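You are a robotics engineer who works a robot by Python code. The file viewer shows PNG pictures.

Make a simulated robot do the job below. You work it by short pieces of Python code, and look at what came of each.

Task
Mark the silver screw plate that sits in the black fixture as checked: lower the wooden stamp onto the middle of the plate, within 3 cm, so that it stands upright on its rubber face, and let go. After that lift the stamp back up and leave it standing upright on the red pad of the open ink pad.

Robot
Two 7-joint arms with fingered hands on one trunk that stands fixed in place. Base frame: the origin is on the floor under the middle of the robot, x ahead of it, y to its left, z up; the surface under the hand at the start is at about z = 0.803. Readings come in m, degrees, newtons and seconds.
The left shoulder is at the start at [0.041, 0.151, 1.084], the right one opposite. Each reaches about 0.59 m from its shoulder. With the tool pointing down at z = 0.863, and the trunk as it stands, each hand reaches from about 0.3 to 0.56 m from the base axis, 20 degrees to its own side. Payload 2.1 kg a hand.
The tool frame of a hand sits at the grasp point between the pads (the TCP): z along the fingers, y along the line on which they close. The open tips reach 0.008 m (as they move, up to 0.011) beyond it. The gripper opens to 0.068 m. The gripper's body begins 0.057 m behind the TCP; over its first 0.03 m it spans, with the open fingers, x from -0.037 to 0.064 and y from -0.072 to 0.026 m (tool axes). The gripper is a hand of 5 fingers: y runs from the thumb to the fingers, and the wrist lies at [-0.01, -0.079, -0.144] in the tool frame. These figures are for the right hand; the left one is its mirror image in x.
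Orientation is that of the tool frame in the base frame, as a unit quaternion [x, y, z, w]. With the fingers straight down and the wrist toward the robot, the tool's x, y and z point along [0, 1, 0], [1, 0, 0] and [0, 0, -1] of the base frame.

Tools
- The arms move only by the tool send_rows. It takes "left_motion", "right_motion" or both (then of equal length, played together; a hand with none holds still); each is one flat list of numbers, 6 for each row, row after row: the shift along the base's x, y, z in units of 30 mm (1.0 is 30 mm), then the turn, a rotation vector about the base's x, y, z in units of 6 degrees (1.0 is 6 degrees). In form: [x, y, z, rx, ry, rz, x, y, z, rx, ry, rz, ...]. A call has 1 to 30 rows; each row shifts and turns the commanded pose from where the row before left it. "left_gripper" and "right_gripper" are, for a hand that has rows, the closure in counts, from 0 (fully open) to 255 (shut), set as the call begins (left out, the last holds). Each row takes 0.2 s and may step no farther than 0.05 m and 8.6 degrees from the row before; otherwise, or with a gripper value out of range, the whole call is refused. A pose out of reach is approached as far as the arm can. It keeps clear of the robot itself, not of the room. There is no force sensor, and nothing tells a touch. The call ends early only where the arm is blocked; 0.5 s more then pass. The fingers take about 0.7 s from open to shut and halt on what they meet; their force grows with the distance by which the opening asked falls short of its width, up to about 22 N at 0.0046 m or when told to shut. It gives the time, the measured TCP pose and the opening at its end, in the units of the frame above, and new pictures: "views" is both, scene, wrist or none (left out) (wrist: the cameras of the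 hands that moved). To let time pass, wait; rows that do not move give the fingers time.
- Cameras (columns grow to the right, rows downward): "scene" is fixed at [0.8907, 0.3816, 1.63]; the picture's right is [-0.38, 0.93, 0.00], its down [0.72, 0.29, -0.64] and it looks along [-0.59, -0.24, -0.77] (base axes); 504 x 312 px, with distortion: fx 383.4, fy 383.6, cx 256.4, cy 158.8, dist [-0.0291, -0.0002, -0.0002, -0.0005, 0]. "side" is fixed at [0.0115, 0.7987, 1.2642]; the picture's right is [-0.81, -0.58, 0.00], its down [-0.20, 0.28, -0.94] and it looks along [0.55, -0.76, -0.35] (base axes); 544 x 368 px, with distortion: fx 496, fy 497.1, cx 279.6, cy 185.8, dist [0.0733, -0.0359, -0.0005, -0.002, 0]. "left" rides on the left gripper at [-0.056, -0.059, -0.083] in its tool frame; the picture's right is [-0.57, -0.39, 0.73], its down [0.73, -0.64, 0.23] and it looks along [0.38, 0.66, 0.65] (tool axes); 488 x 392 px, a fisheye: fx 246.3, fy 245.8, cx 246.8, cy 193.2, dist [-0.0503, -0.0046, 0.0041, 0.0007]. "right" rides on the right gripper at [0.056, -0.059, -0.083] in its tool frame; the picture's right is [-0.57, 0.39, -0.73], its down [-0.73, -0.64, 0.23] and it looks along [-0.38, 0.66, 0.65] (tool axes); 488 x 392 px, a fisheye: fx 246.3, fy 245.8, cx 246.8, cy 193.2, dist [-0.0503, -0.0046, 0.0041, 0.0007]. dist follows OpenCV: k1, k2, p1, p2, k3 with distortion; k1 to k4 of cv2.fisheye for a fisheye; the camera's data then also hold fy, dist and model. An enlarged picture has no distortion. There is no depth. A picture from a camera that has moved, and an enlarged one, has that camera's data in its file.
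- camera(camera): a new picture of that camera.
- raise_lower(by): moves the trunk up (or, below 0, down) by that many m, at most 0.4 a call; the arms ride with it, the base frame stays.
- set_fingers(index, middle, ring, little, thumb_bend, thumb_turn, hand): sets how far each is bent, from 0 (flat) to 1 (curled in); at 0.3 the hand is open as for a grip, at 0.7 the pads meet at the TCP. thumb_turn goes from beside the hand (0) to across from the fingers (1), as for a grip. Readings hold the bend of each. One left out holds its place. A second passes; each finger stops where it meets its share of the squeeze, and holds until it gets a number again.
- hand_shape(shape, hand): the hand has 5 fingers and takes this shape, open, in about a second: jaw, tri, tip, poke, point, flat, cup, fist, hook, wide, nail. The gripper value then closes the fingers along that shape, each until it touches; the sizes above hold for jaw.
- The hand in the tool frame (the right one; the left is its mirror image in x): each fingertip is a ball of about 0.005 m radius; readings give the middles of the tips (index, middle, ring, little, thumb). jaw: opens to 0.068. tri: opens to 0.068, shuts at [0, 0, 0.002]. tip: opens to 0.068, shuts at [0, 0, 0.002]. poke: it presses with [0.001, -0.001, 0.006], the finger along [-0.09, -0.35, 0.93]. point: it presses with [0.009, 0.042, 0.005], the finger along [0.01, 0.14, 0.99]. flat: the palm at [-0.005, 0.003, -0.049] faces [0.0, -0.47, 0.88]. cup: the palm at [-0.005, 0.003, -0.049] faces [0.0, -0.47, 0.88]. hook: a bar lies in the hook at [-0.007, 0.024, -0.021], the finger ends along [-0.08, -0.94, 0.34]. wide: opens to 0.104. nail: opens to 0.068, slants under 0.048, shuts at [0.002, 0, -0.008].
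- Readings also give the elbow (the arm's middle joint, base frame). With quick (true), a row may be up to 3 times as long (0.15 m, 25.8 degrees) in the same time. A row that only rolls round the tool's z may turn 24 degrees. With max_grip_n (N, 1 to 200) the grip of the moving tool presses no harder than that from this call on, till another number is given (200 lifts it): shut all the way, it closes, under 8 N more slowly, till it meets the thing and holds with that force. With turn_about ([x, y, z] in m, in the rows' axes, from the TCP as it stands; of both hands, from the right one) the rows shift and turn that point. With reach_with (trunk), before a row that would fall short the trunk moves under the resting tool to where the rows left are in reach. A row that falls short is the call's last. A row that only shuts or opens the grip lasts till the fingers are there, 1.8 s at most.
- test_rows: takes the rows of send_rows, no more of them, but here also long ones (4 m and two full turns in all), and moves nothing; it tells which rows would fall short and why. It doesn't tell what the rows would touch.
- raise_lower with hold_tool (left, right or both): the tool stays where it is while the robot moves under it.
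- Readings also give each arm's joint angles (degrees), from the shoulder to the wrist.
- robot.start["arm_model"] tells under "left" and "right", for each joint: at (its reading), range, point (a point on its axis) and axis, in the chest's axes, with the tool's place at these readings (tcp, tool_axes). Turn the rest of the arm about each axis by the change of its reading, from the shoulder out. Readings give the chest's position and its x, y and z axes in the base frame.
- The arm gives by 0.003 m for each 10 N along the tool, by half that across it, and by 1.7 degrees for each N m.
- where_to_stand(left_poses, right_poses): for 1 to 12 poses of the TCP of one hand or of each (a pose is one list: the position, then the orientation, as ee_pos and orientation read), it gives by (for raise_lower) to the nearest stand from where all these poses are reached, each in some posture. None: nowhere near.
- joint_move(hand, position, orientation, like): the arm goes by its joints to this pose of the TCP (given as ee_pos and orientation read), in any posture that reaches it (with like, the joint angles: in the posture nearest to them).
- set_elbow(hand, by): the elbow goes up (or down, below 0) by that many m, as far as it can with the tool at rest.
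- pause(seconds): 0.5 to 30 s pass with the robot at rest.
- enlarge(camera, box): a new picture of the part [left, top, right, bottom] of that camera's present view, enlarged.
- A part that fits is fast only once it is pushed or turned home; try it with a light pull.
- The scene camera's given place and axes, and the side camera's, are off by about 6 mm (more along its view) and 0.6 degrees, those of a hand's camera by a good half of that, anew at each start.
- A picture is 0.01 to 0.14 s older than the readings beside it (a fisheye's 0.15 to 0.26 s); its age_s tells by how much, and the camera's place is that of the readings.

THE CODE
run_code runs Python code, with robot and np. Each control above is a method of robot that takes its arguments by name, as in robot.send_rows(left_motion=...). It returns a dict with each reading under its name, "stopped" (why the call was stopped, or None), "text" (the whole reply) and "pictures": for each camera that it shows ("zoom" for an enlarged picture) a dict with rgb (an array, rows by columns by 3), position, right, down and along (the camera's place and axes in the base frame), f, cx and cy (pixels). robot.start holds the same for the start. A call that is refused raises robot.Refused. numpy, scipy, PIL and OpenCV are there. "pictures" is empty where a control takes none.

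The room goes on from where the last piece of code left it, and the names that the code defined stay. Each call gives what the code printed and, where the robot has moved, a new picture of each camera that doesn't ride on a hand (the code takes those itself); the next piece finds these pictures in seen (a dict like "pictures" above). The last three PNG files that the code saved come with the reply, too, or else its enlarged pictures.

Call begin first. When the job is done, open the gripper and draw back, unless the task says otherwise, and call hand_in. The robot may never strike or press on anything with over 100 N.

Request:
begin()

```text
The code runs in /workdir/runs/start0.
time: 0.0
left_ee_pos: [0.3109, 0.268, 1.1692]
left_orientation: [0.707, 0.708, -0.001, 0.0]
left_gripper_width: 0.0678
left_shape: jaw
left_bend: [0.3, 0.3, 0.3, 0.3, 0.3, 0.97]
left_fingertips: [[-0.0036, 0.0386, 0.0021], [0.0071, 0.0386, 0.0033], [0.0177, 0.0394, -0.0006], [0.0282, 0.0372, -0.0119], [-0.0003, -0.0395, 0.001]]
left_joint angles: [118.0, 64.2, -51.4, 95.1, 85.4, -115.7, 27.7]
left_elbow: [0.1389, 0.3387, 1.1433]
right_ee_pos: [0.4148, -0.0227, 1.1029]
right_orientation: [0.707, 0.707, -0.001, 0.0]
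right_gripper_width: 0.0678
right_shape: jaw
right_bend: [0.3, 0.3, 0.3, 0.3, 0.3, 0.97]
right_fingertips: [[0.0042, 0.0378, 0.0024], [-0.0069, 0.0382, 0.0034], [-0.0179, 0.0389, 0.0004], [-0.0278, 0.0369, -0.0115], [0.0001, -0.0392, 0.001]]
right_joint angles: [100.0, 10.3, -50.3, 81.0, 50.0, -112.0, 50.9]
right_elbow: [0.2587, -0.1716, 1.1184]
trunk travel left (down, up): [-0.325, 0.579]
chest position: [0.0253, 0.0014, 1.0857]
chest axes: [[0.995, -0.0004, -0.0995], [0.0002, 1.0, -0.0016], [0.0995, 0.0015, 0.995]]
at 0 s; pictures: scene, side
```

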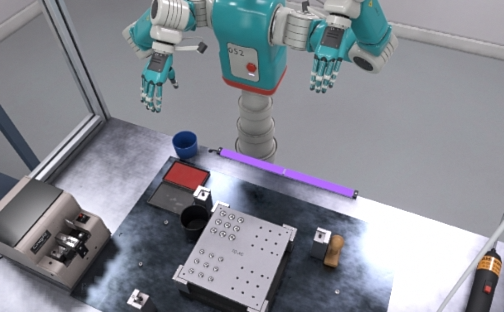

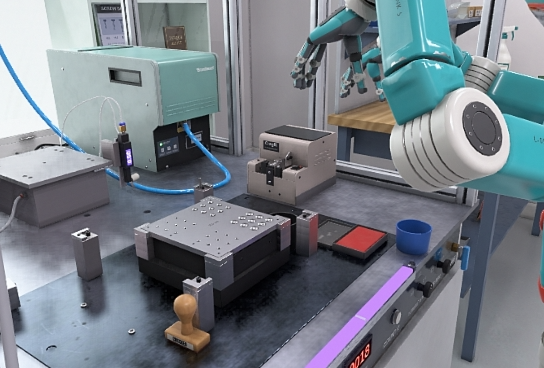

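```python
from PIL import Image
import cv2, json
print(robot.start.keys())
print(robot.start['arm_model'])
def save(p,name,scale=1):
    im=Image.fromarray(np.asarray(p['rgb']).astype(np.uint8))
    if scale!=1: im=im.resize((int(im.width*scale),int(im.height*scale)),Image.LANCZOS)
    im.save(name)
def meta(p): return {k:v for k,v in p.items() if k!='rgb'}
z1=robot.enlarge(camera='scene',box=[290,205,374,289])['pictures']['zoom']
z2=robot.enlarge(camera='side',box=[140,265,240,365])['pictures']['zoom']
z3=robot.enlarge(camera='scene',box=[130,120,320,312])['pictures']['zoom']
for i,z in enumerate([z1,z2,z3]): print(meta(z),z['rgb'].shape); save(z,f'z{i}.png')
```

```text
dict_keys(['stopped', 'text', 'time', 'left_ee_pos', 'left_orientation', 'left_gripper_width', 'left_shape', 'left_bend', 'left_fingertips', 'left_joint angles', 'left_elbow', 'right_ee_pos', 'right_orientation', 'right_gripper_width', 'right_shape', 'right_bend', 'right_fingertips', 'right_joint angles', 'right_elbow', 'trunk travel left (down, up)', 'chest position', 'chest axes', 'pictures', 'arm_model'])
{'left': {'at': [117.97, 64.24, -51.44, 95.13, 85.39, -115.66, 27.65], 'range': [[-66.0, 170.0], [-23.0, 147.0], [-147.0, 147.0], [2.0, 144.0], [-164.0, 164.0], [-115.0, 115.0], [-172.0, 172.0]], 'point': [[0.0151, 0.09, 0.0001], [0.0151, 0.1491, 0.0001], [0.0401, 0.2081, 0.0137], [0.1069, 0.3371, 0.0677], [0.136, 0.332, 0.1304], [0.1758, 0.2744, 0.2482], [0.2133, 0.2745, 0.208]], 'axis': [[0.0002, -1.0, -0.0016], [-0.4729, -0.0015, 0.8811], [-0.3828, -0.9004, -0.2069], [0.8645, -0.2701, -0.4239], [-0.2902, 0.4202, -0.8597], [-0.3395, -0.8852, -0.3181], [-0.6808, -0.0021, 0.7325]], 'slides': [False, False, False, False, False, False, False], 'tcp': [0.2694, 0.2648, 0.1133], 'tool_axes': [[-0.0005,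 1.0, 0.0024], [0.9947, 0.0002, 0.1029], [0.1029, 0.0024, -0.9947]]}, 'right': {'at': [100.0, 10.34, -50.29, 81.02, 49.98, -112.01, 50.9], 'range': [[-66.0, 170.0], [-23.0, 147.0], [-147.0, 147.0], [2.0, 144.0], [-164.0, 164.0], [-115.0, 115.0], [-172.0, 172.0]], 'point': [[0.0151, -0.0934, -0.0002], [0.0151, -0.1526, -0.0003], [0.0785, -0.1643, 0.0111], [0.2271, -0.1726, 0.0545], [0.2624, -0.1338, 0.0997], [0.2861, -0.0353, 0.1921], [0.3235, -0.0352, 0.1518]], 'axis': [[0.0002, -1.0, -0.0016], [0.1781, 0.0016, -0.984], [0.9681, -0.1797, 0.1749], [-0.2498, -0.6297, 0.7356], [0.1728, 0.7185, 0.6737], [0.5691, -0.6311, 0.5271], [0.6806, 0.0018, -0.7327]], 'slides': [False, False, False, False, False, False, False], 'tcp': [0.3796, -0.0251, 0.0572], 'tool_axes': [[-0.0007, 1.0, 0.0018], [0.9947, 0.0006, 0.1026], [0.1026, 0.0018, -0.9947]]}}
{'position': array([0.8907, 0.3816, 1.63  ]), 'right': array([-0.3775,  0.926 ,  0.    ]), 'down': array([ 0.7151,  0.2915, -0.6354]), 'along': array([-0.5884, -0.2398, -0.7722]), 'f': 1413.8, 'cx': -28.5, 'cy': -170.5, 'age_s': 0.05} (313, 504, 3)
{'position': array([0.0115, 0.7987, 1.2642]), 'right': array([-0.8136, -0.5814,  0.    ]), 'down': array([-0.2024,  0.2832, -0.9375]), 'along': array([ 0.5451, -0.7627, -0.3481]), 'f': 1863.3, 'cx': 605.3, 'cy': -294.7, 'age_s': 0.045} (371, 544, 3)
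{'position': array([0.8907, 0.3816, 1.63  ]), 'right': array([-0.3775,  0.926 ,  0.    ]), 'down': array([ 0.7151,  0.2915, -0.6354]), 'along': array([-0.5884, -0.2398, -0.7722]), 'f': 620.2, 'cx': 303.1, 'cy': 62.8, 'age_s': 0.05} (313, 504, 3)
at 0 s; pictures: z0.png, z1.png, z2.png
```

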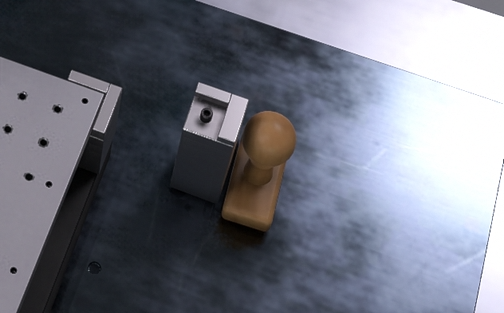

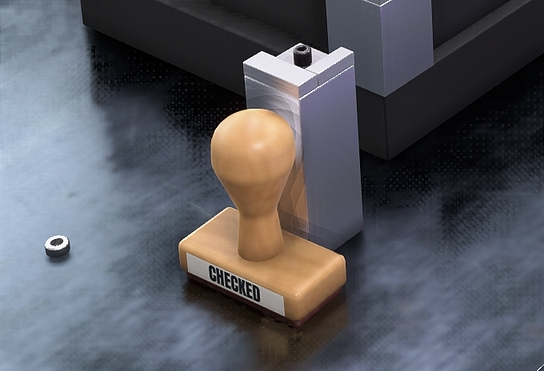

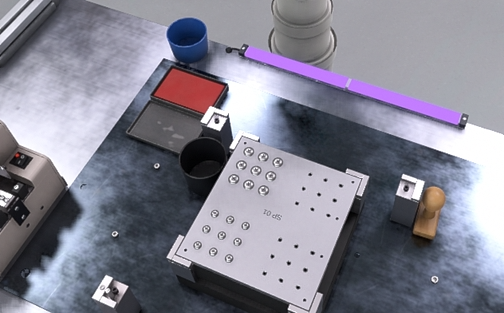

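```python
def ray(p,u,v):
    d=np.array(p['along'])+np.array(p['right'])*(u-p['cx'])/p['f']+np.array(p['down'])*(v-p['cy'])/p['f']
    return np.array(p['position']),d/np.linalg.norm(d)
def tri(*rays):
    A=np.zeros((3,3));b=np.zeros(3)
    for o,d in rays:
        M=np.eye(3)-np.outer(d,d);A+=M;b+=M@o
    x=np.linalg.solve(A,b)
    return x,[round(float(np.linalg.norm(np.cross(x-o,d))),4) for o,d in rays]
def onz(r,z):
    o,d=r; return o+d*(z-o[2])/d[2]
np.set_printoptions(precision=4,suppress=True)
print('knob',tri(ray(z1,269,138),ray(z2,253,150)))
print('post screw',tri(ray(z1,206,113),ray(z2,302,49)))
z4=robot.enlarge(camera='side',box=[120,170,320,320])['pictures']['zoom']
z5=robot.enlarge(camera='side',box=[280,190,440,290])['pictures']['zoom']
z6=robot.enlarge(camera='scene',box=[135,145,235,240])['pictures']['zoom']
for i,z in enumerate([z4,z5,z6]): print(meta(z),z['rgb'].shape); save(z,f'z{i}.png',2)
```

```text
knob (array([0.4618, 0.3958, 0.8687]), [0.0017, 0.0017])
post screw (array([0.4719, 0.3576, 0.8896]), [0.0014, 0.0014])
{'position': array([0.0115, 0.7987, 1.2642]), 'right': array([-0.8136, -0.5814,  0.    ]), 'down': array([-0.2024,  0.2832, -0.9375]), 'along': array([ 0.5451, -0.7627, -0.3481]), 'f': 1235.1, 'cx': 418.5, 'cy': 39.2, 'age_s': 0.045} (371, 544, 3)
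{'position': array([0.0115, 0.7987, 1.2642]), 'right': array([-0.8136, -0.5814,  0.    ]), 'down': array([-0.2024,  0.2832, -0.9375]), 'along': array([ 0.5451, -0.7627, -0.3481]), 'f': 1695.0, 'cx': -1.5, 'cy': 1.2, 'age_s': 0.045} (371, 544, 3)
{'position': array([0.8907, 0.3816, 1.63  ]), 'right': array([-0.3775,  0.926 ,  0.    ]), 'down': array([ 0.7151,  0.2915, -0.6354]), 'along': array([-0.5884, -0.2398, -0.7722]), 'f': 1257.2, 'cx': 486.7, 'cy': 45.1, 'age_s': 0.05} (313, 504, 3)
at 0 s; pictures: z0.png, z1.png, z2.png
```

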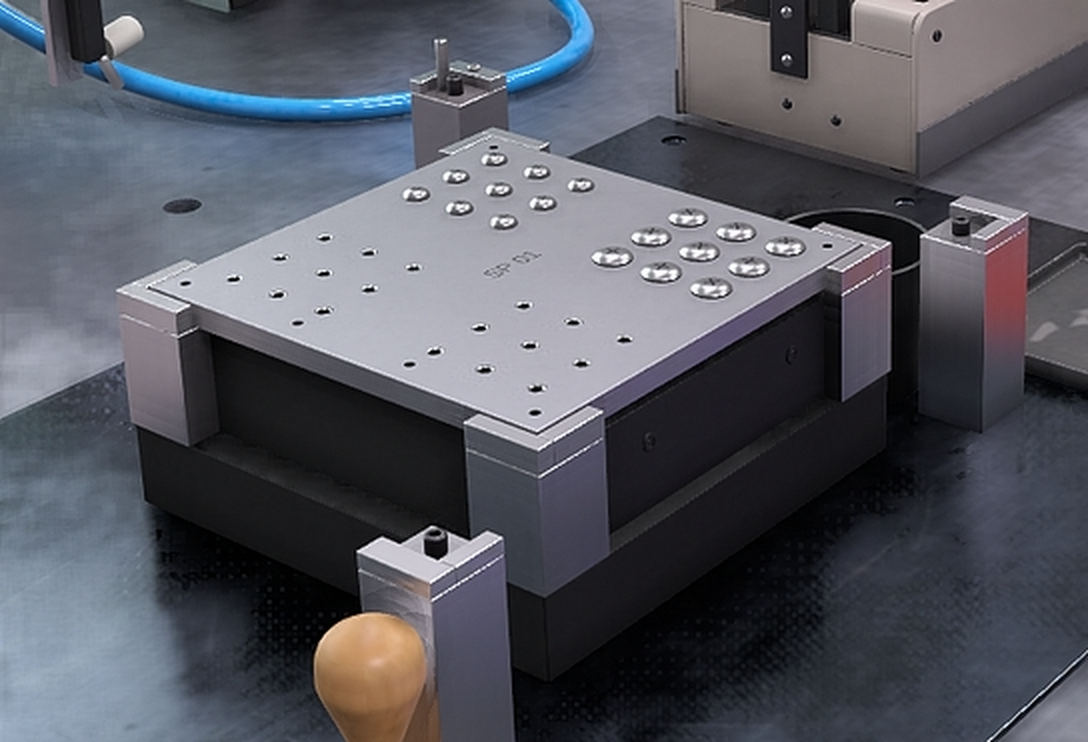

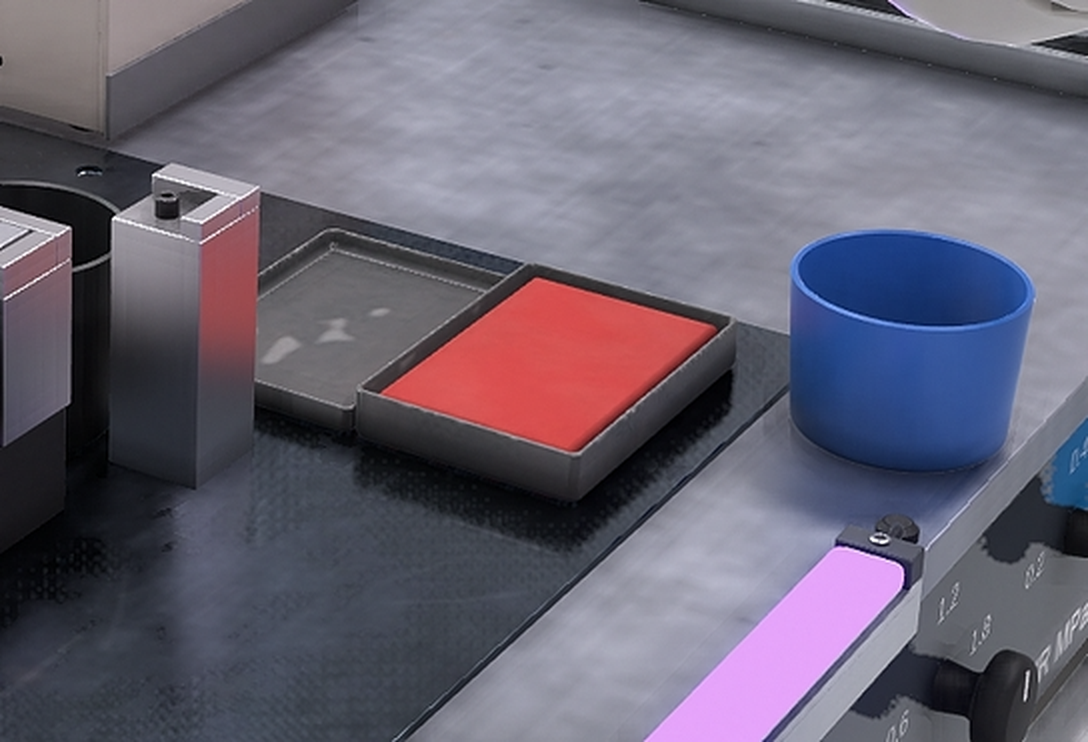

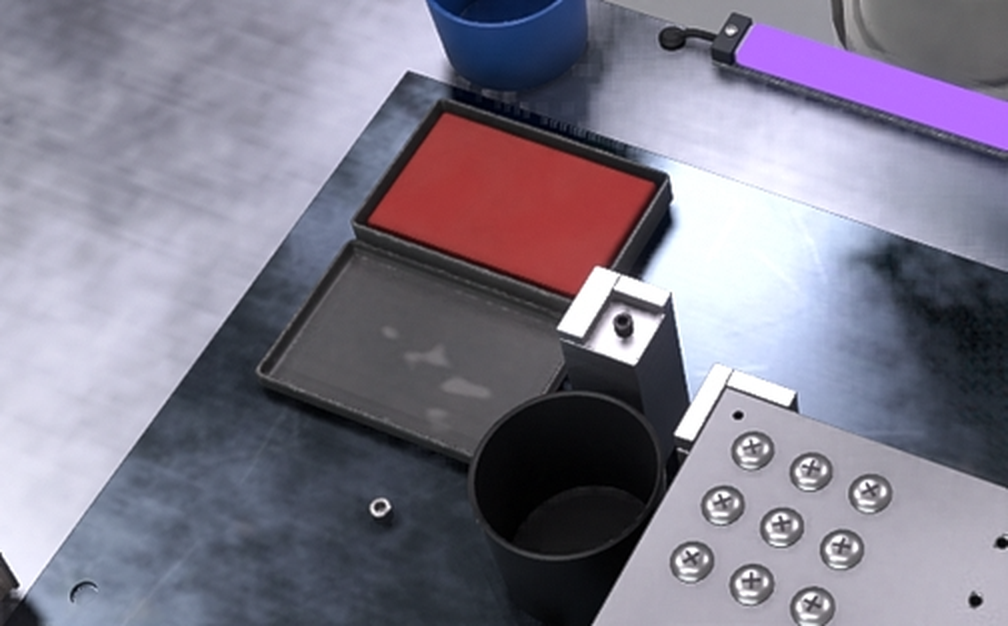

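```python
z7=robot.enlarge(camera='scene',box=[170,195,305,312])['pictures']['zoom']
save(z7,'z0.png',2); save(z1,'z1.png',2); save(z2,'z2.png',2)
def r2(p,u,v,s=2): return ray(p,(u+.5)/s-.5,(v+.5)/s-.5)
print('pad far-right(+x,-y)',tri(r2(z5,537,278),r2(z6,368,222)))
print('pad near-right(-x,-y)',tri(r2(z5,718,326),r2(z6,444,112)))
print('pad near-left(-x,+y)',tri(r2(z5,572,450),r2(z6,657,183)))
print('box near-left top',tri(r2(z5,578,457),r2(z6,669,174)))
print('box near-right top',tri(r2(z5,735,318),r2(z6,441,100)))
print('post screw 2',tri(r2(z5,166,197),r2(z6,623,320)))
print('hole',tri(r2(z4,827,245),r2(z6,738,415)))
```

```text
pad far-right(+x,-y) (array([ 0.4281, -0.0686,  0.8215]), [0.0008, 0.0008])
pad near-right(-x,-y) (array([ 0.3679, -0.0681,  0.8224]), [0.0006, 0.0006])
pad near-left(-x,+y) (array([0.3676, 0.0298, 0.8229]), [0.0011, 0.0011])
box near-left top (array([0.3633, 0.0335, 0.8242]), [0.0003, 0.0003])
box near-right top (array([ 0.3642, -0.0713,  0.8247]), [0.0007, 0.0007])
post screw 2 (array([0.4711, 0.0762, 0.8897]), [0.0001, 0.0001])
hole (array([0.4932, 0.132 , 0.8939]), [0.0005, 0.0005])
at 0 s; pictures: z0.png, z1.png, z2.png
```

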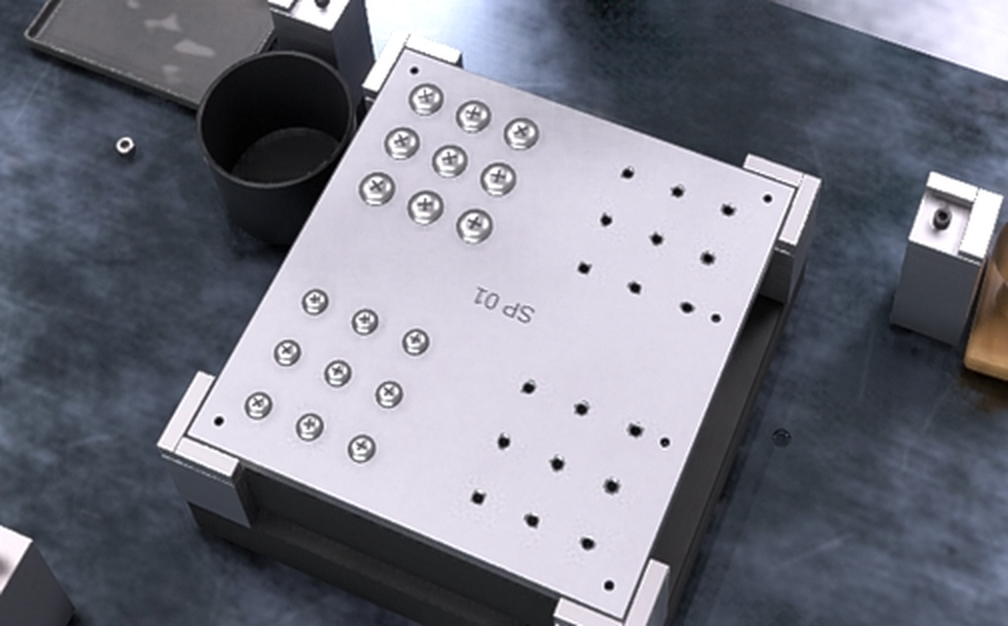

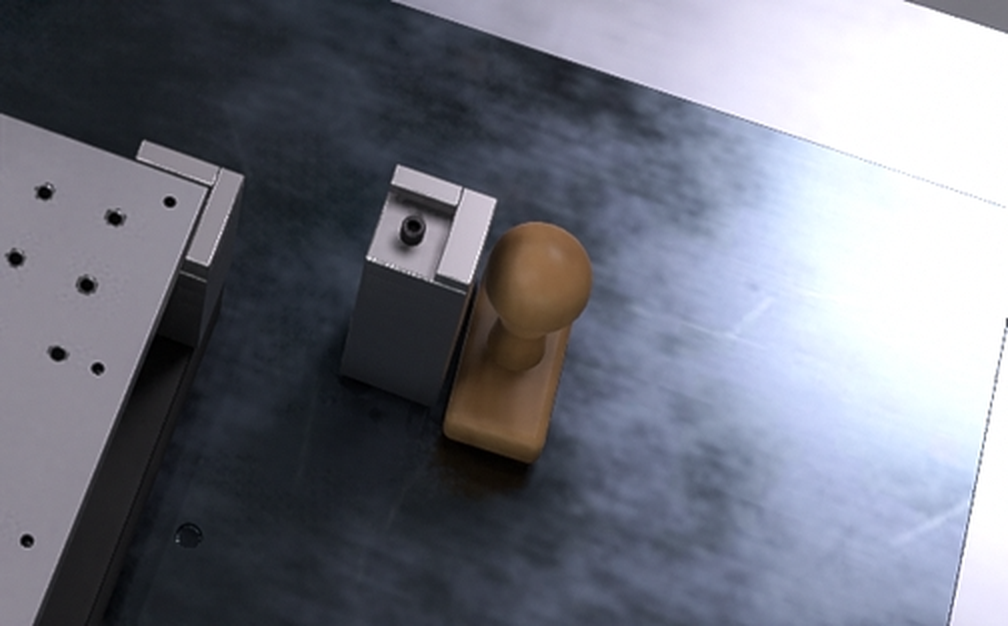

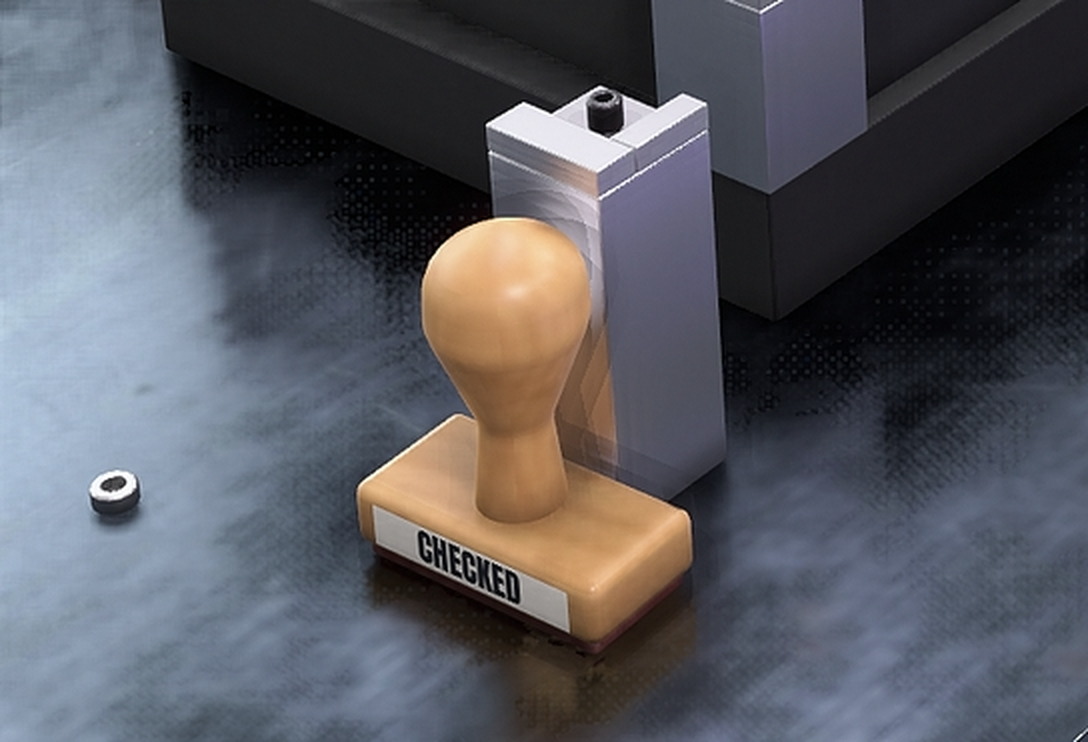

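```python
H=[tri(r2(z4,827,245),r2(z7,414,70)),tri(r2(z4,535,412),r2(z7,767,198)),tri(r2(z4,185,283),r2(z7,609,585)),tri(r2(z4,493,147),r2(z7,219,421))]
for h in H: print(h)
PL=np.mean([h[0] for h in H],0);print('plate',PL)
print('text',tri(r2(z4,513,265),r2(z7,503,305)))
print('knob',tri(r2(z1,539,274),r2(z2,506,298)), 'diam',168/2/1863.3*np.dot(np.array([.4618,.3958,.8687])-z2['position'],z2['along']), 106/2/1413.8*np.dot(np.array([.4618,.3958,.8687])-z1['position'],z1['along']))
print('base top +x+y',tri(r2(z1,542,447),r2(z2,360,487)))
print('base top +x-y',tri(r2(z1,446,423),r2(z2,458,414)))
for z in (0.803,0.806,0.81):
  print(z,[onz(r2(z2,*q),z) for q in [(596,655),(374,556),(684,582),(725,462),(672,500)]], onz(r2(z1,432,405),z),onz(r2(z1,342,376),z))
for q in [(360,487),(458,414),(690,513),(594,594)]: print(onz(r2(z2,*q),0.824))
print('post top corners')
for a,b in [((496,199),(598,174)),((471,283),(487,124)),((398,165),(707,101))]: print(tri(r2(z1,*a),r2(z2,*b)))
print('nut',tri(r2(z2,114,484),ray(z3,435,279)))
from scipy.spatial.transform import Rotation as Rot
# knob profile
o=np.array([.4618,.3958])
for v,(u0,u1) in {218:(515,515),240:(450,565),270:(428,584),300:(422,590),330:(424,588),370:(445,578),400:(465,562),430:(476,556),470:(477,561),500:(476,567)}.items():
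    O,d=r2(z2,(u0+u1)/2,v); t=np.dot(o-O[:2],d[:2])/np.dot(d[:2],d[:2]); P=O+t*d
    print(v,P,(u1-u0)/2/1863.3*np.dot(P-O,z2['along']))
```

```text
(array([0.4931, 0.132 , 0.894 ]), [0.0004, 0.0004])
(array([0.4935, 0.2901, 0.8938]), [0.001, 0.001])
(array([0.6605, 0.2887, 0.8927]), [0.0011, 0.0011])
(array([0.6599, 0.1304, 0.8928]), [0.0006, 0.0006])
plate [0.5767 0.2103 0.8933]
text (array([0.5763, 0.21  , 0.8927]), [0.0008, 0.0008])
knob (array([0.4616, 0.3959, 0.8695]), [0.0015, 0.0015]) diam 0.031125212493962325 0.031370971410383364
base top +x+y (array([0.4907, 0.4112, 0.8239]), [0.0025, 0.0025])
base top +x-y (array([0.4937, 0.3827, 0.8227]), [0.0023, 0.0023])
0.803 [array([0.4384, 0.3995, 0.803 ]), array([0.4941, 0.4035, 0.803 ]), array([0.4396, 0.3742, 0.803 ]), array([0.4589, 0.3416, 0.803 ]), array([0.4591, 0.3569, 0.803 ])] [0.4814 0.379  0.803 ] [0.4827 0.3502 0.803 ]
0.806 [array([0.4356, 0.4021, 0.806 ]), array([0.491 , 0.4061, 0.806 ]), array([0.4368, 0.377 , 0.806 ]), array([0.456 , 0.3446, 0.806 ]), array([0.4562, 0.3598, 0.806 ])] [0.4829 0.379  0.806 ] [0.4842 0.3503 0.806 ]
0.81 [array([0.4319, 0.4055, 0.81  ]), array([0.4868, 0.4095, 0.81  ]), array([0.4331, 0.3807, 0.81  ]), array([0.4521, 0.3486, 0.81  ]), array([0.4523, 0.3636, 0.81  ])] [0.4849 0.379  0.81  ] [0.4862 0.3505 0.81  ]
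[0.4899 0.4087 0.824 ]
[0.4918 0.3815 0.824 ]
[0.4332 0.378  0.824 ]
[0.4312 0.4056 0.824 ]
post top corners
(array([0.454 , 0.3778, 0.8895]), [0.0014, 0.0014])
(array([0.4831, 0.378 , 0.89  ]), [0.0016, 0.0016])
(array([0.4543, 0.3479, 0.8904]), [0.0016, 0.0016])
nut (array([0.544 , 0.4278, 0.8118]), [0.0025, 0.0025])
218 [0.459  0.3927 0.8867] 0.0
240 [0.4601 0.3939 0.8822] 0.02117654405870963
270 [0.4605 0.3944 0.8759] 0.028813287825779584
300 [0.4608 0.3947 0.8695] 0.031126773998803658
330 [0.4611 0.395  0.863 ] 0.030480993839889364
370 [0.4608 0.3947 0.8542] 0.02483223220483797
400 [0.4608 0.3947 0.8475] 0.01817040439084306
430 [0.4608 0.3947 0.8409] 0.015035945529617433
470 [0.4608 0.3947 0.8319] 0.015858000958799752
500 [0.4608 0.3947 0.8251] 0.017237320670264625
at 0 s; pictures: none, as the robot has not moved
```

```python
R0=Rot.from_matrix(np.array([[0,1,0],[1,0,0],[0,0,-1]]).T)
def ori(yaw,pitch=0,roll=0):
    # pitch>0: fingers lean forward (tool z toward +x before yaw)
    return Rot.from_euler('z',yaw,degrees=True)*Rot.from_euler('y',-pitch,degrees=True)*Rot.from_euler('x',roll,degrees=True)*R0
def pose(p,R): return [float(v) for v in list(p)+list(R.as_quat())]
S=robot.start
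def rows_to(p0,Ra,p1,Rb,step=0.02,ang=5,n=None):
    dp=np.array(p1)-np.array(p0); rv=(Rb*Ra.inv()).as_rotvec(degrees=True)
    if n is None: n=int(max(1,np.ceil(np.linalg.norm(dp)/step),np.ceil(np.linalg.norm(rv)/ang)))
    return [float(v) for v in list(dp/n/0.03)+list(rv/n/6)]*n
def cur(h='left'): return np.array(S[h+'_ee_pos']),Rot.from_quat(S[h+'_orientation'])
for name,p,yaws in [('stamp',(0.4616,0.395,0.865),(0,15,30)),('plate',(0.577,0.21,0.953),(0,-30,-45,15,30)),('pad',(0.398,-0.019,0.882),(0,-30,-45,-60,-90))]:
    for y in yaws:
        r=robot.where_to_stand(left_poses=[pose(p,ori(y))])
        print(name,y,r['text'])
```

```text
stamp 0 by: None
stamp 15 by: None
stamp 30 by: -0.1
plate 0 by: None
plate -30 by: None
plate -45 by: None
plate 15 by: None
plate 30 by: None
pad 0 by: 0.0
pad -30 by: 0.0
pad -45 by: 0.0
pad -60 by: -0.1
pad -90 by: -0.1
at 0 s; pictures: scene, side
```

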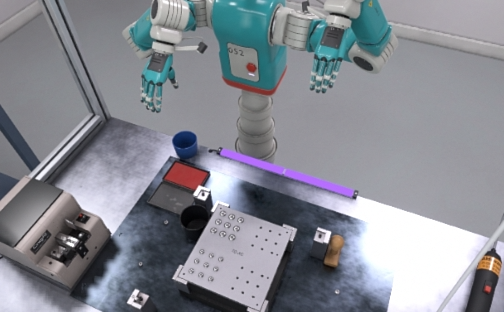

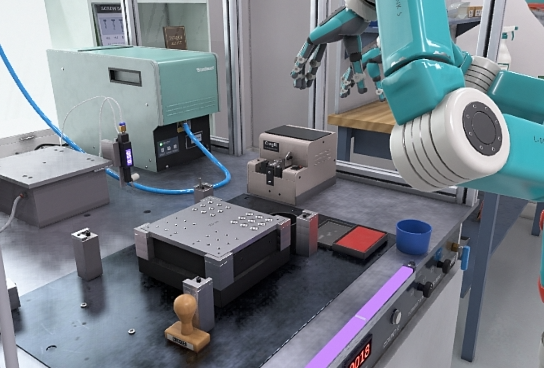

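```python
c=robot.camera(camera='left')['pictures']['left']; print(meta(c)); save(c,'z0.png',2)
z=robot.enlarge(camera='side',box=[280,0,420,110])['pictures']['zoom']; save(z,'z1.png',2)
```

```text
{'position': array([0.2505, 0.212 , 1.2515]), 'right': array([-0.3872, -0.5668, -0.7272]), 'down': array([-0.6413,  0.7323, -0.2293]), 'along': array([ 0.6625,  0.3775, -0.647 ]), 'f': 246.3, 'cx': 246.8, 'cy': 193.2, 'fy': 245.8, 'dist': array([-0.0503, -0.0046,  0.0041,  0.0007]), 'model': 'fisheye', 'age_s': 0.249}
at 0 s; pictures: z0.png, z1.png
```

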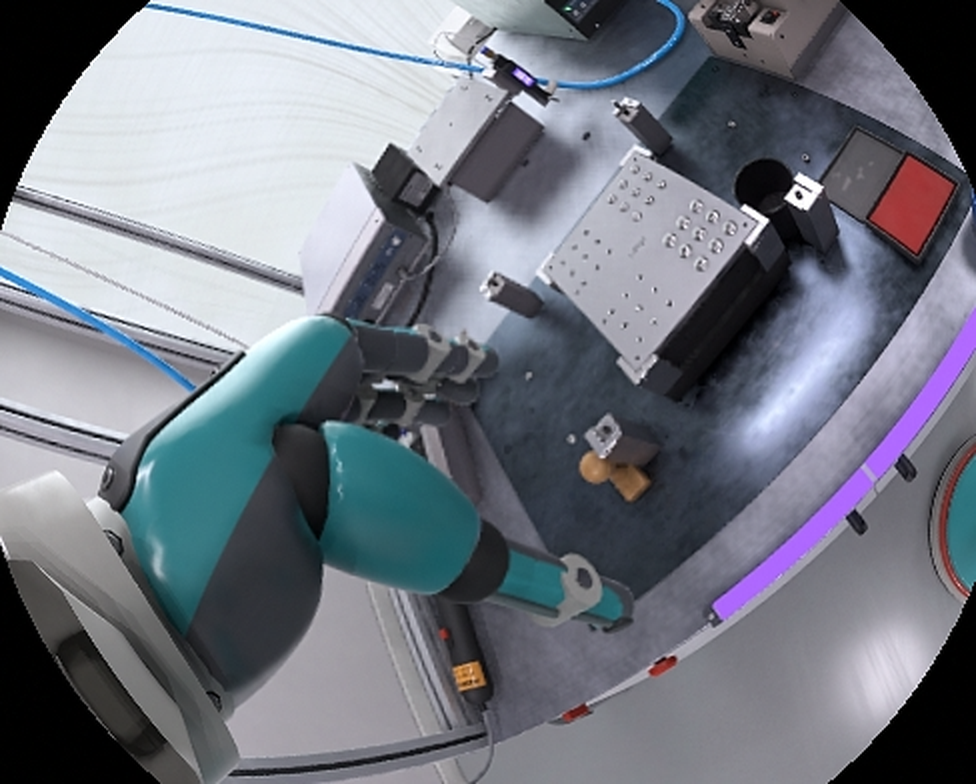

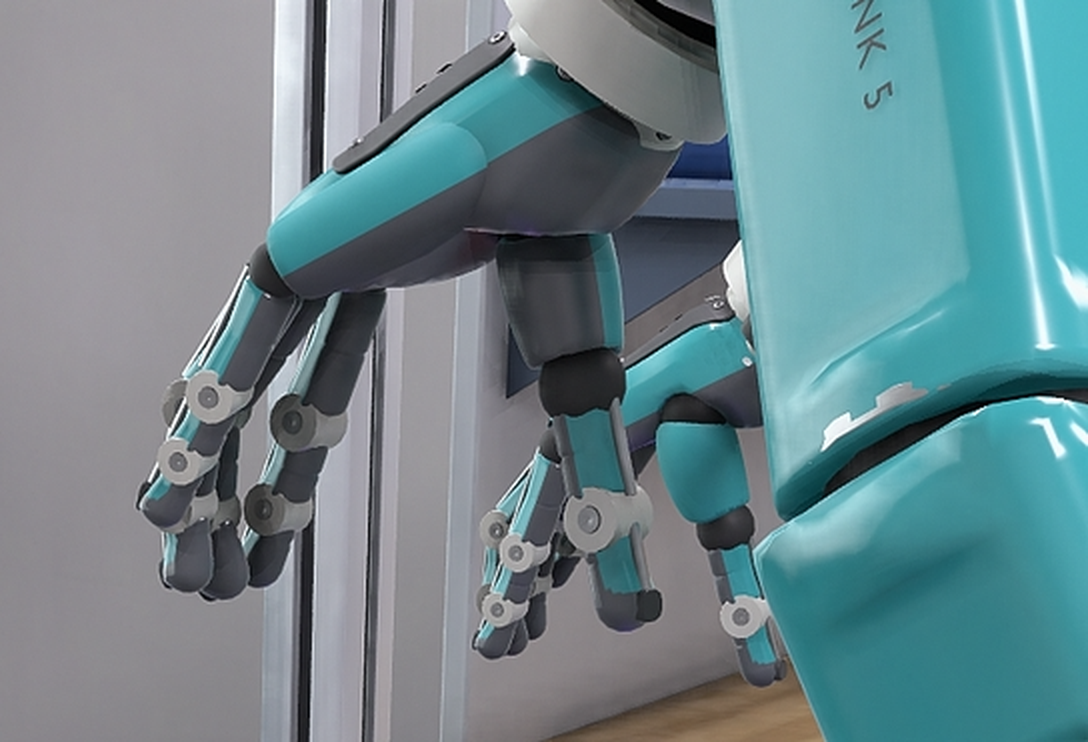

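```python
for name,p,yaws in [('stamp',(0.4616,0.395,0.866),(-15,0,15,30)),('plate',(0.577,0.21,0.955),(-45,-30,-15,0,15,30)),('pad',(0.398,-0.019,0.884),(-30,-45,-60,-75,-90))]:
    for pit in (10,20,30,40):
        out=[]
        for y in yaws:
            r=robot.where_to_stand(left_poses=[pose(p,ori(y,pit))])
            out.append((y,r['text'].replace('by: ','')))
        print(name,pit,out)
```

```text
stamp 10 [(-15, 'None'), (0, '-0.1'), (15, '-0.1'), (30, '-0.1')]
stamp 20 [(-15, 'None'), (0, '-0.1'), (15, '-0.1'), (30, '-0.1')]
stamp 30 [(-15, '-0.2'), (0, '-0.2'), (15, '-0.2'), (30, '-0.1')]
stamp 40 [(-15, '-0.2'), (0, '-0.2'), (15, '-0.1'), (30, '-0.1')]
plate 10 [(-45, 'None'), (-30, 'None'), (-15, 'None'), (0, 'None'), (15, 'None'), (30, 'None')]
plate 20 [(-45, 'None'), (-30, 'None'), (-15, 'None'), (0, 'None'), (15, 'None'), (30, 'None')]
plate 30 [(-45, 'None'), (-30, 'None'), (-15, 'None'), (0, '-0.1'), (15, '-0.1'), (30, '-0.1')]
plate 40 [(-45, 'None'), (-30, 'None'), (-15, '-0.1'), (0, '-0.1'), (15, '-0.1'), (30, '-0.1')]
pad 10 [(-30, '0.0'), (-45, '0.0'), (-60, '0.0'), (-75, '-0.1'), (-90, '-0.1')]
pad 20 [(-30, '0.0'), (-45, '0.0'), (-60, '0.0'), (-75, '-0.1'), (-90, '-0.1')]
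pad 30 [(-30, '0.0'), (-45, '0.0'), (-60, '0.0'), (-75, '-0.1'), (-90, '-0.2')]
pad 40 [(-30, '0.0'), (-45, '0.0'), (-60, '0.0'), (-75, '-0.1'), (-90, '-0.2')]
at 0 s; pictures: scene, side
```

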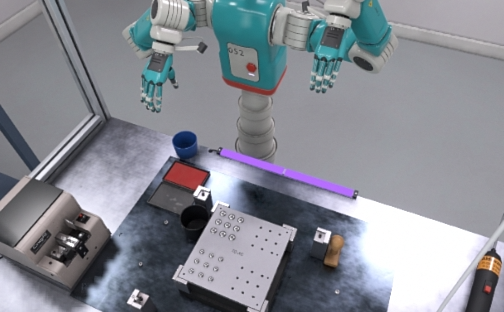

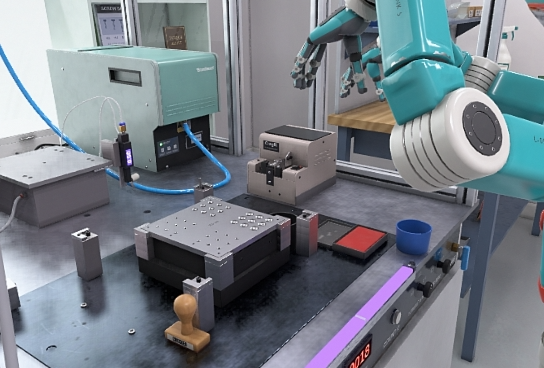

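```python
def upd(r):
    global S
    S=r
    if r.get('stopped'): print('STOPPED:',r['stopped'])
    return r
def show(h='left'):
    p,R=cur(h)
    M=(R*R0.inv()).as_euler('ZYX',degrees=True)
    print(h,'pos',p,'yaw,pitch,roll',np.round([M[0],-M[1],M[2]],1),'w',S[h+'_gripper_width'],'q',S[h+'_joint angles'],'elbow',S[h+'_elbow'])
def move(p,R=None,h='left',step=0.02,ang=5,n=None,test=False,**kw):
    p0,Ra=cur(h)
    if R is None: R=Ra
    rows=rows_to(p0,Ra,p,R,step,ang,n)
    if test:
        r=robot.test_rows(**{h+'_motion':rows}); print(r['text']); return r
    r=upd(robot.send_rows(**{h+'_motion':rows},**kw)); show(h); return r
move((0.33,-0.2,1.15),ori(0,20),h='right',test=True)
move((0.33,-0.2,1.15),ori(0,20),h='right')
r=upd(robot.raise_lower(by=-0.1)); print(r['text'])
```

```text
every row is in reach
right fingertips at the last pose, as now bent (base frame): [[0.365, -0.196, 1.162], [0.366, -0.207, 1.161], [0.365, -0.218, 1.164], [0.359, -0.228, 1.175], [0.292, -0.2, 1.136]]
right pos [ 0.3274 -0.2004  1.1504] yaw,pitch,roll [ 0.2 20.  -0. ] w 0.0678 q [108.5, 68.3, -49.6, 123.6, 76.8, -96.7, 49.0] elbow [0.1342, -0.3485, 1.1219]
time: 5.3
left_ee_pos: [0.3093, 0.2688, 1.07]
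left_orientation: [0.707, 0.708, -0.001, 0.0]
left_gripper_width: 0.0678
left_shape: jaw
left_bend: [0.3, 0.3, 0.3, 0.3, 0.3, 0.97]
left_fingertips: [[-0.0036, 0.0386, 0.0021], [0.0071, 0.0386, 0.0033], [0.0177, 0.0394, -0.0006], [0.0282, 0.0372, -0.0119], [-0.0003, -0.0395, 0.001]]
left_joint angles: [123.5, 66.6, -53.2, 97.5, 88.2, -115.8, 29.0]
left_elbow: [0.1422, 0.3438, 1.0413]
right_ee_pos: [0.3282, -0.1995, 1.0513]
right_orientation: [0.695, 0.697, 0.123, 0.123]
right_gripper_width: 0.0678
right_shape: jaw
right_bend: [0.3, 0.3, 0.3, 0.3, 0.3, 0.97]
right_fingertips: [[0.0042, 0.0378, 0.0024], [-0.0069, 0.0382, 0.0034], [-0.0179, 0.0389, 0.0004], [-0.0278, 0.0369, -0.0115], [0.0001, -0.0392, 0.001]]
right_joint angles: [97.2, 61.6, -28.3, 126.1, 73.7, -108.6, 47.8]
right_elbow: [0.1689, -0.338, 1.0051]
trunk travel left (down, up): [-0.225, 0.679]
chest position: [0.0379, 0.0003, 0.9875]
chest axes: [[0.9881, 0.0, -0.1541], [0.0, 1.0, -0.0003], [0.1541, 0.0003, 0.9881]]
at 5 s; pictures: scene, side
```

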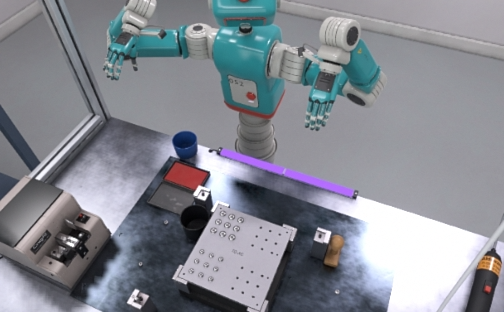

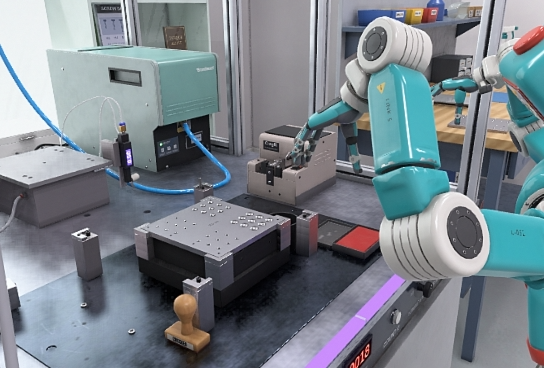

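```python
r=upd(robot.hand_shape(shape='tri',hand='left')); print(r['left_fingertips'],r['left_bend'],r['left_gripper_width'])
def test_path(wps,h='left'):
    p0,Ra=cur(h); rows=[]
    for p,R in wps:
        rows+=rows_to(p0,Ra,p,R,n=1); p0,Ra=np.array(p),R
    r=robot.test_rows(**{h+'_motion':rows}); print(r['text'].split('\nleft fingertips')[0]); return r
K=np.array([0.4612,0.395,0.868])
for pit in (25,30,35):
  for y in (10,20):
    print('---',pit,y)
    test_path([(K+[0,0,.1],ori(y,pit)),(K-[0,0,.005],ori(y,pit)),(K+[0,0,.14],ori(y,pit)),((0.577,0.21,1.0),ori(y-10,pit)),((0.577,0.21,0.945),ori(y-10,pit)),((0.55,0.21,1.02),ori(y-10,pit)),((0.398,-0.019,1.0),ori(-70,pit)),((0.398,-0.019,0.875),ori(-70,pit))])
```

```text
[[-0.0054, 0.0376, 0.002], [0.0061, 0.0394, 0.0031], [0.0166, -0.005, -0.0321], [0.0245, -0.0062, -0.036], [-0.0003, -0.0395, 0.001]] [0.31, 0.3, 0.92, 0.91, 0.33, 0.97] 0.0642
--- 25 10
every row is in reach
--- 25 20
every row is in reach
--- 30 10
every row is in reach
--- 30 20
every row is in reach
--- 35 10
every row is in reach
--- 35 20
every row is in reach
at 6 s; pictures: scene, side
```

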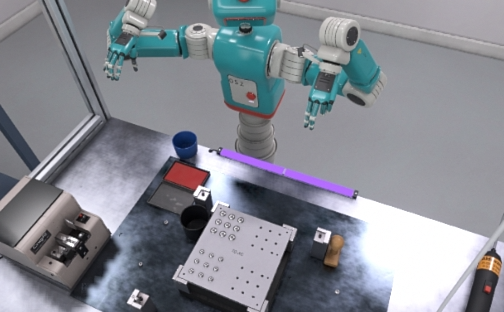

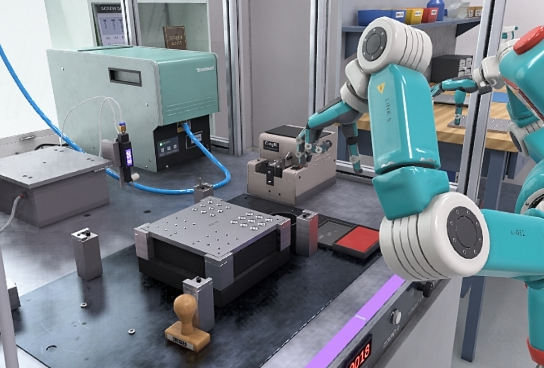

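```python
RG=ori(12,25)
move(K+[0,0,.16],RG,step=0.025)
c1=robot.camera(camera='left')['pictures']['left']
move(K+[0,0,.08],RG,step=0.02)
robot.pause(seconds=0.5)
c2=robot.camera(camera='left')['pictures']['left']; print(meta(c2)); save(c1,'z0.png',2); save(c2,'z1.png',2)
```

```text
left pos [0.4593 0.3936 1.0296] yaw,pitch,roll [11.8 24.9  0.1] w 0.0642 q [109.3, 66.0, -61.4, 65.9, 68.5, -64.8, 7.5] elbow [0.1584, 0.3387, 1.0111]
left pos [0.4622 0.3966 0.9482] yaw,pitch,roll [12.  25.1  0.1] w 0.0642 q [92.2, 74.8, -63.7, 77.5, 67.8, -48.3, 17.0] elbow [0.1323, 0.3556, 0.9832]
{'position': array([0.3874, 0.3233, 0.9972]), 'right': array([ 0.078 , -0.5617, -0.8237]), 'down': array([-0.6246,  0.6164, -0.4795]), 'along': array([ 0.777 ,  0.552 , -0.3027]), 'f': 246.3, 'cx': 246.8, 'cy': 193.2, 'fy': 245.8, 'dist': array([-0.0503, -0.0046,  0.0041,  0.0007]), 'model': 'fisheye', 'age_s': 0.236}
at 11 s; pictures: scene, side, z0.png, z1.png
```

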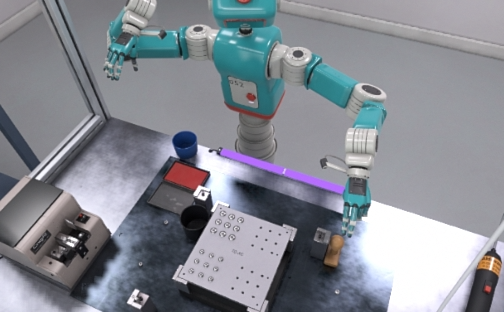

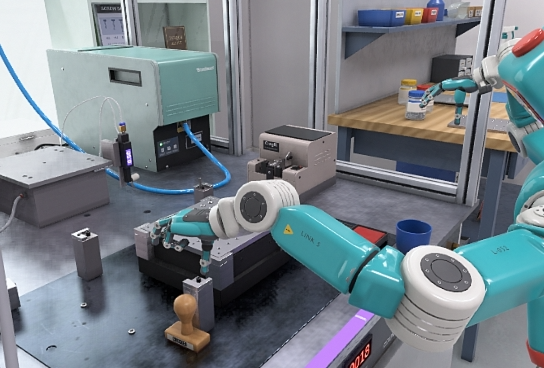

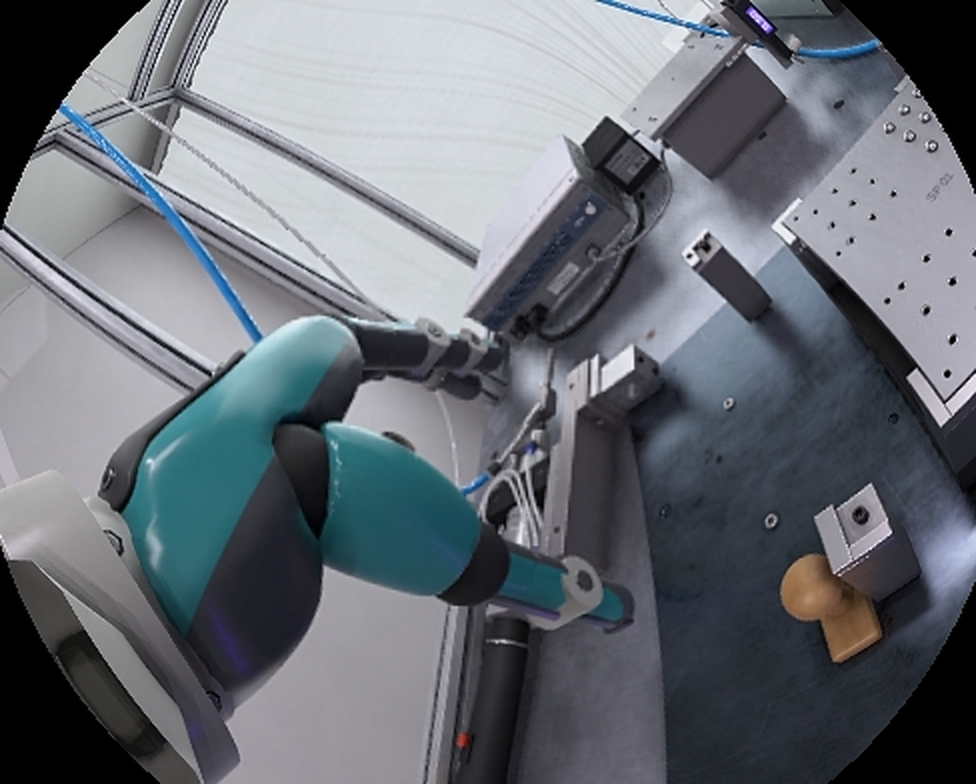

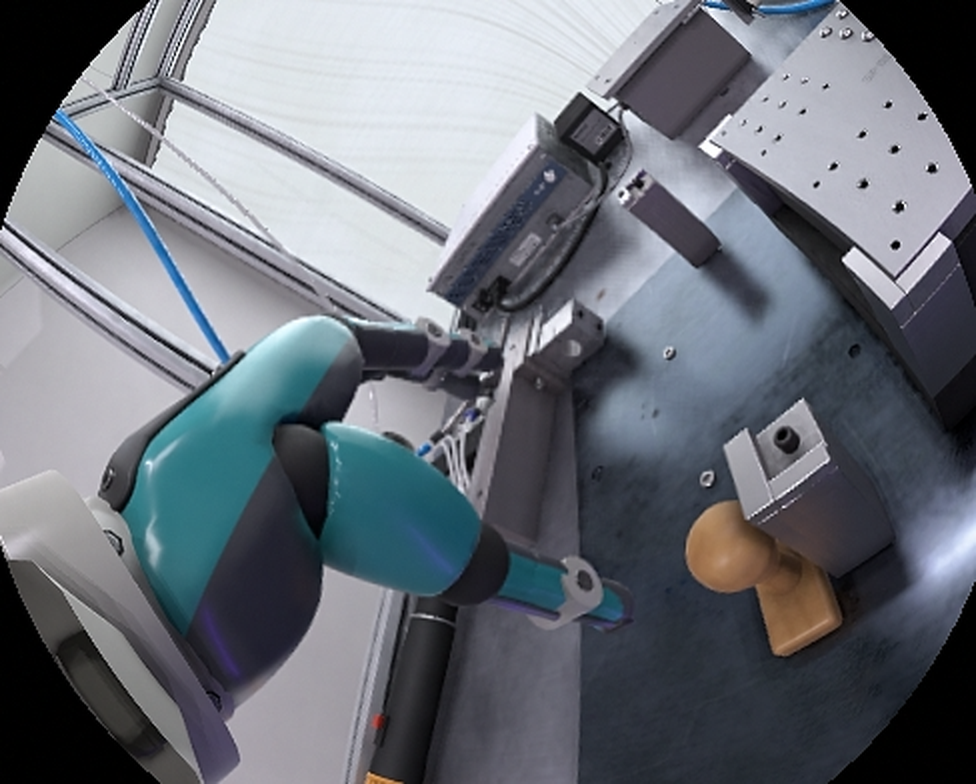

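```python
def fray(p,u,v,s=2):
    u=(u+.5)/s-.5; v=(v+.5)/s-.5
    Km=np.array([[p['f'],0,p['cx']],[0,p['fy'],p['cy']],[0,0,1]])
    x,y=cv2.fisheye.undistortPoints(np.array([[[u,v]]],float),Km,np.array(p['dist'],float))[0,0]
    d=np.array(p['along'])+x*np.array(p['right'])+y*np.array(p['down'])
    return np.array(p['position']),d/np.linalg.norm(d)
def proj(p,P,s=1):
    q=np.array(P)-p['position']; c=np.array([q@p['right'],q@p['down'],q@p['along']])
    if p.get('model')=='fisheye':
        r=np.hypot(c[0],c[1]); th=np.arctan2(r,c[2]); k=p['dist']; td=th*(1+k[0]*th**2+k[1]*th**4+k[2]*th**6+k[3]*th**8)
        uv=np.array([p['f']*td*c[0]/r+p['cx'],p['fy']*td*c[1]/r+p['cy']])
    else: uv=np.array([p['f']*c[0]/c[2]+p['cx'],p['f']*c[1]/c[2]+p['cy']])
    return (uv+.5)*s-.5
print('knob proj',proj(c1,K,2),proj(c2,K,2))
print('screw proj',proj(c1,[0.4719,0.3576,0.8896],2),proj(c2,[0.4719,0.3576,0.8896],2))
print('knob wrist',tri(fray(c1,813,587),fray(c2,730,547)))
print('screw wrist',tri(fray(c1,863,514),fray(c2,785,433)))
print('knob all',tri(fray(c2,730,547),r2(z1,539,274),r2(z2,506,298)))
def tips(h='left'):
    p,R=cur(h); return p+R.apply(np.array(S[h+'_fingertips']))
from PIL import ImageDraw
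def overlay(p,pts,name,s=2,rad=0.005):
    im=Image.fromarray(np.asarray(p['rgb']).astype(np.uint8)); im=im.resize((im.width*s,im.height*s),Image.LANCZOS); d=ImageDraw.Draw(im)
    for i,P in enumerate(pts):
        rr=rad[i] if hasattr(rad,'__len__') else rad
        u,v=proj(p,P,s); dist=np.linalg.norm(np.array(P)-p['position']) if p.get('model')=='fisheye' else (np.array(P)-p['position'])@p['along']
        r=rr*p['f']*s/dist
        d.ellipse([u-r,v-r,u+r,v+r],outline=(255,255,0)); d.point([u,v],fill=(255,0,0))
    im.save(name)
za=robot.enlarge(camera='side',box=[130,200,250,360])['pictures']['zoom']
zb=robot.enlarge(camera='scene',box=[300,185,390,275])['pictures']['zoom']
T=tips(); print(T)
for i,p in enumerate([za,zb,c2]): overlay(p,list(T)+[K],f'z{i}.png',rad=[.005]*5+[.0155])
```

```text
knob proj [803.8299 605.6721] [717.8599 573.3959]
screw proj [850.1664 531.1871] [770.3978 459.3531]
knob wrist (array([0.4668, 0.3875, 0.8698]), [0.0, 0.0])
screw wrist (array([0.4731, 0.3491, 0.8935]), [0.0003, 0.0003])
knob all (array([0.4646, 0.3925, 0.8685]), [0.0053, 0.0051, 0.0015])
[[0.4975 0.3986 0.9624]
 [0.4971 0.4103 0.9621]
 [0.4384 0.4092 0.9784]
 [0.4354 0.4149 0.9824]
 [0.4277 0.3889 0.9305]]
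at 11 s; pictures: z0.png, z1.png, z2.png
```

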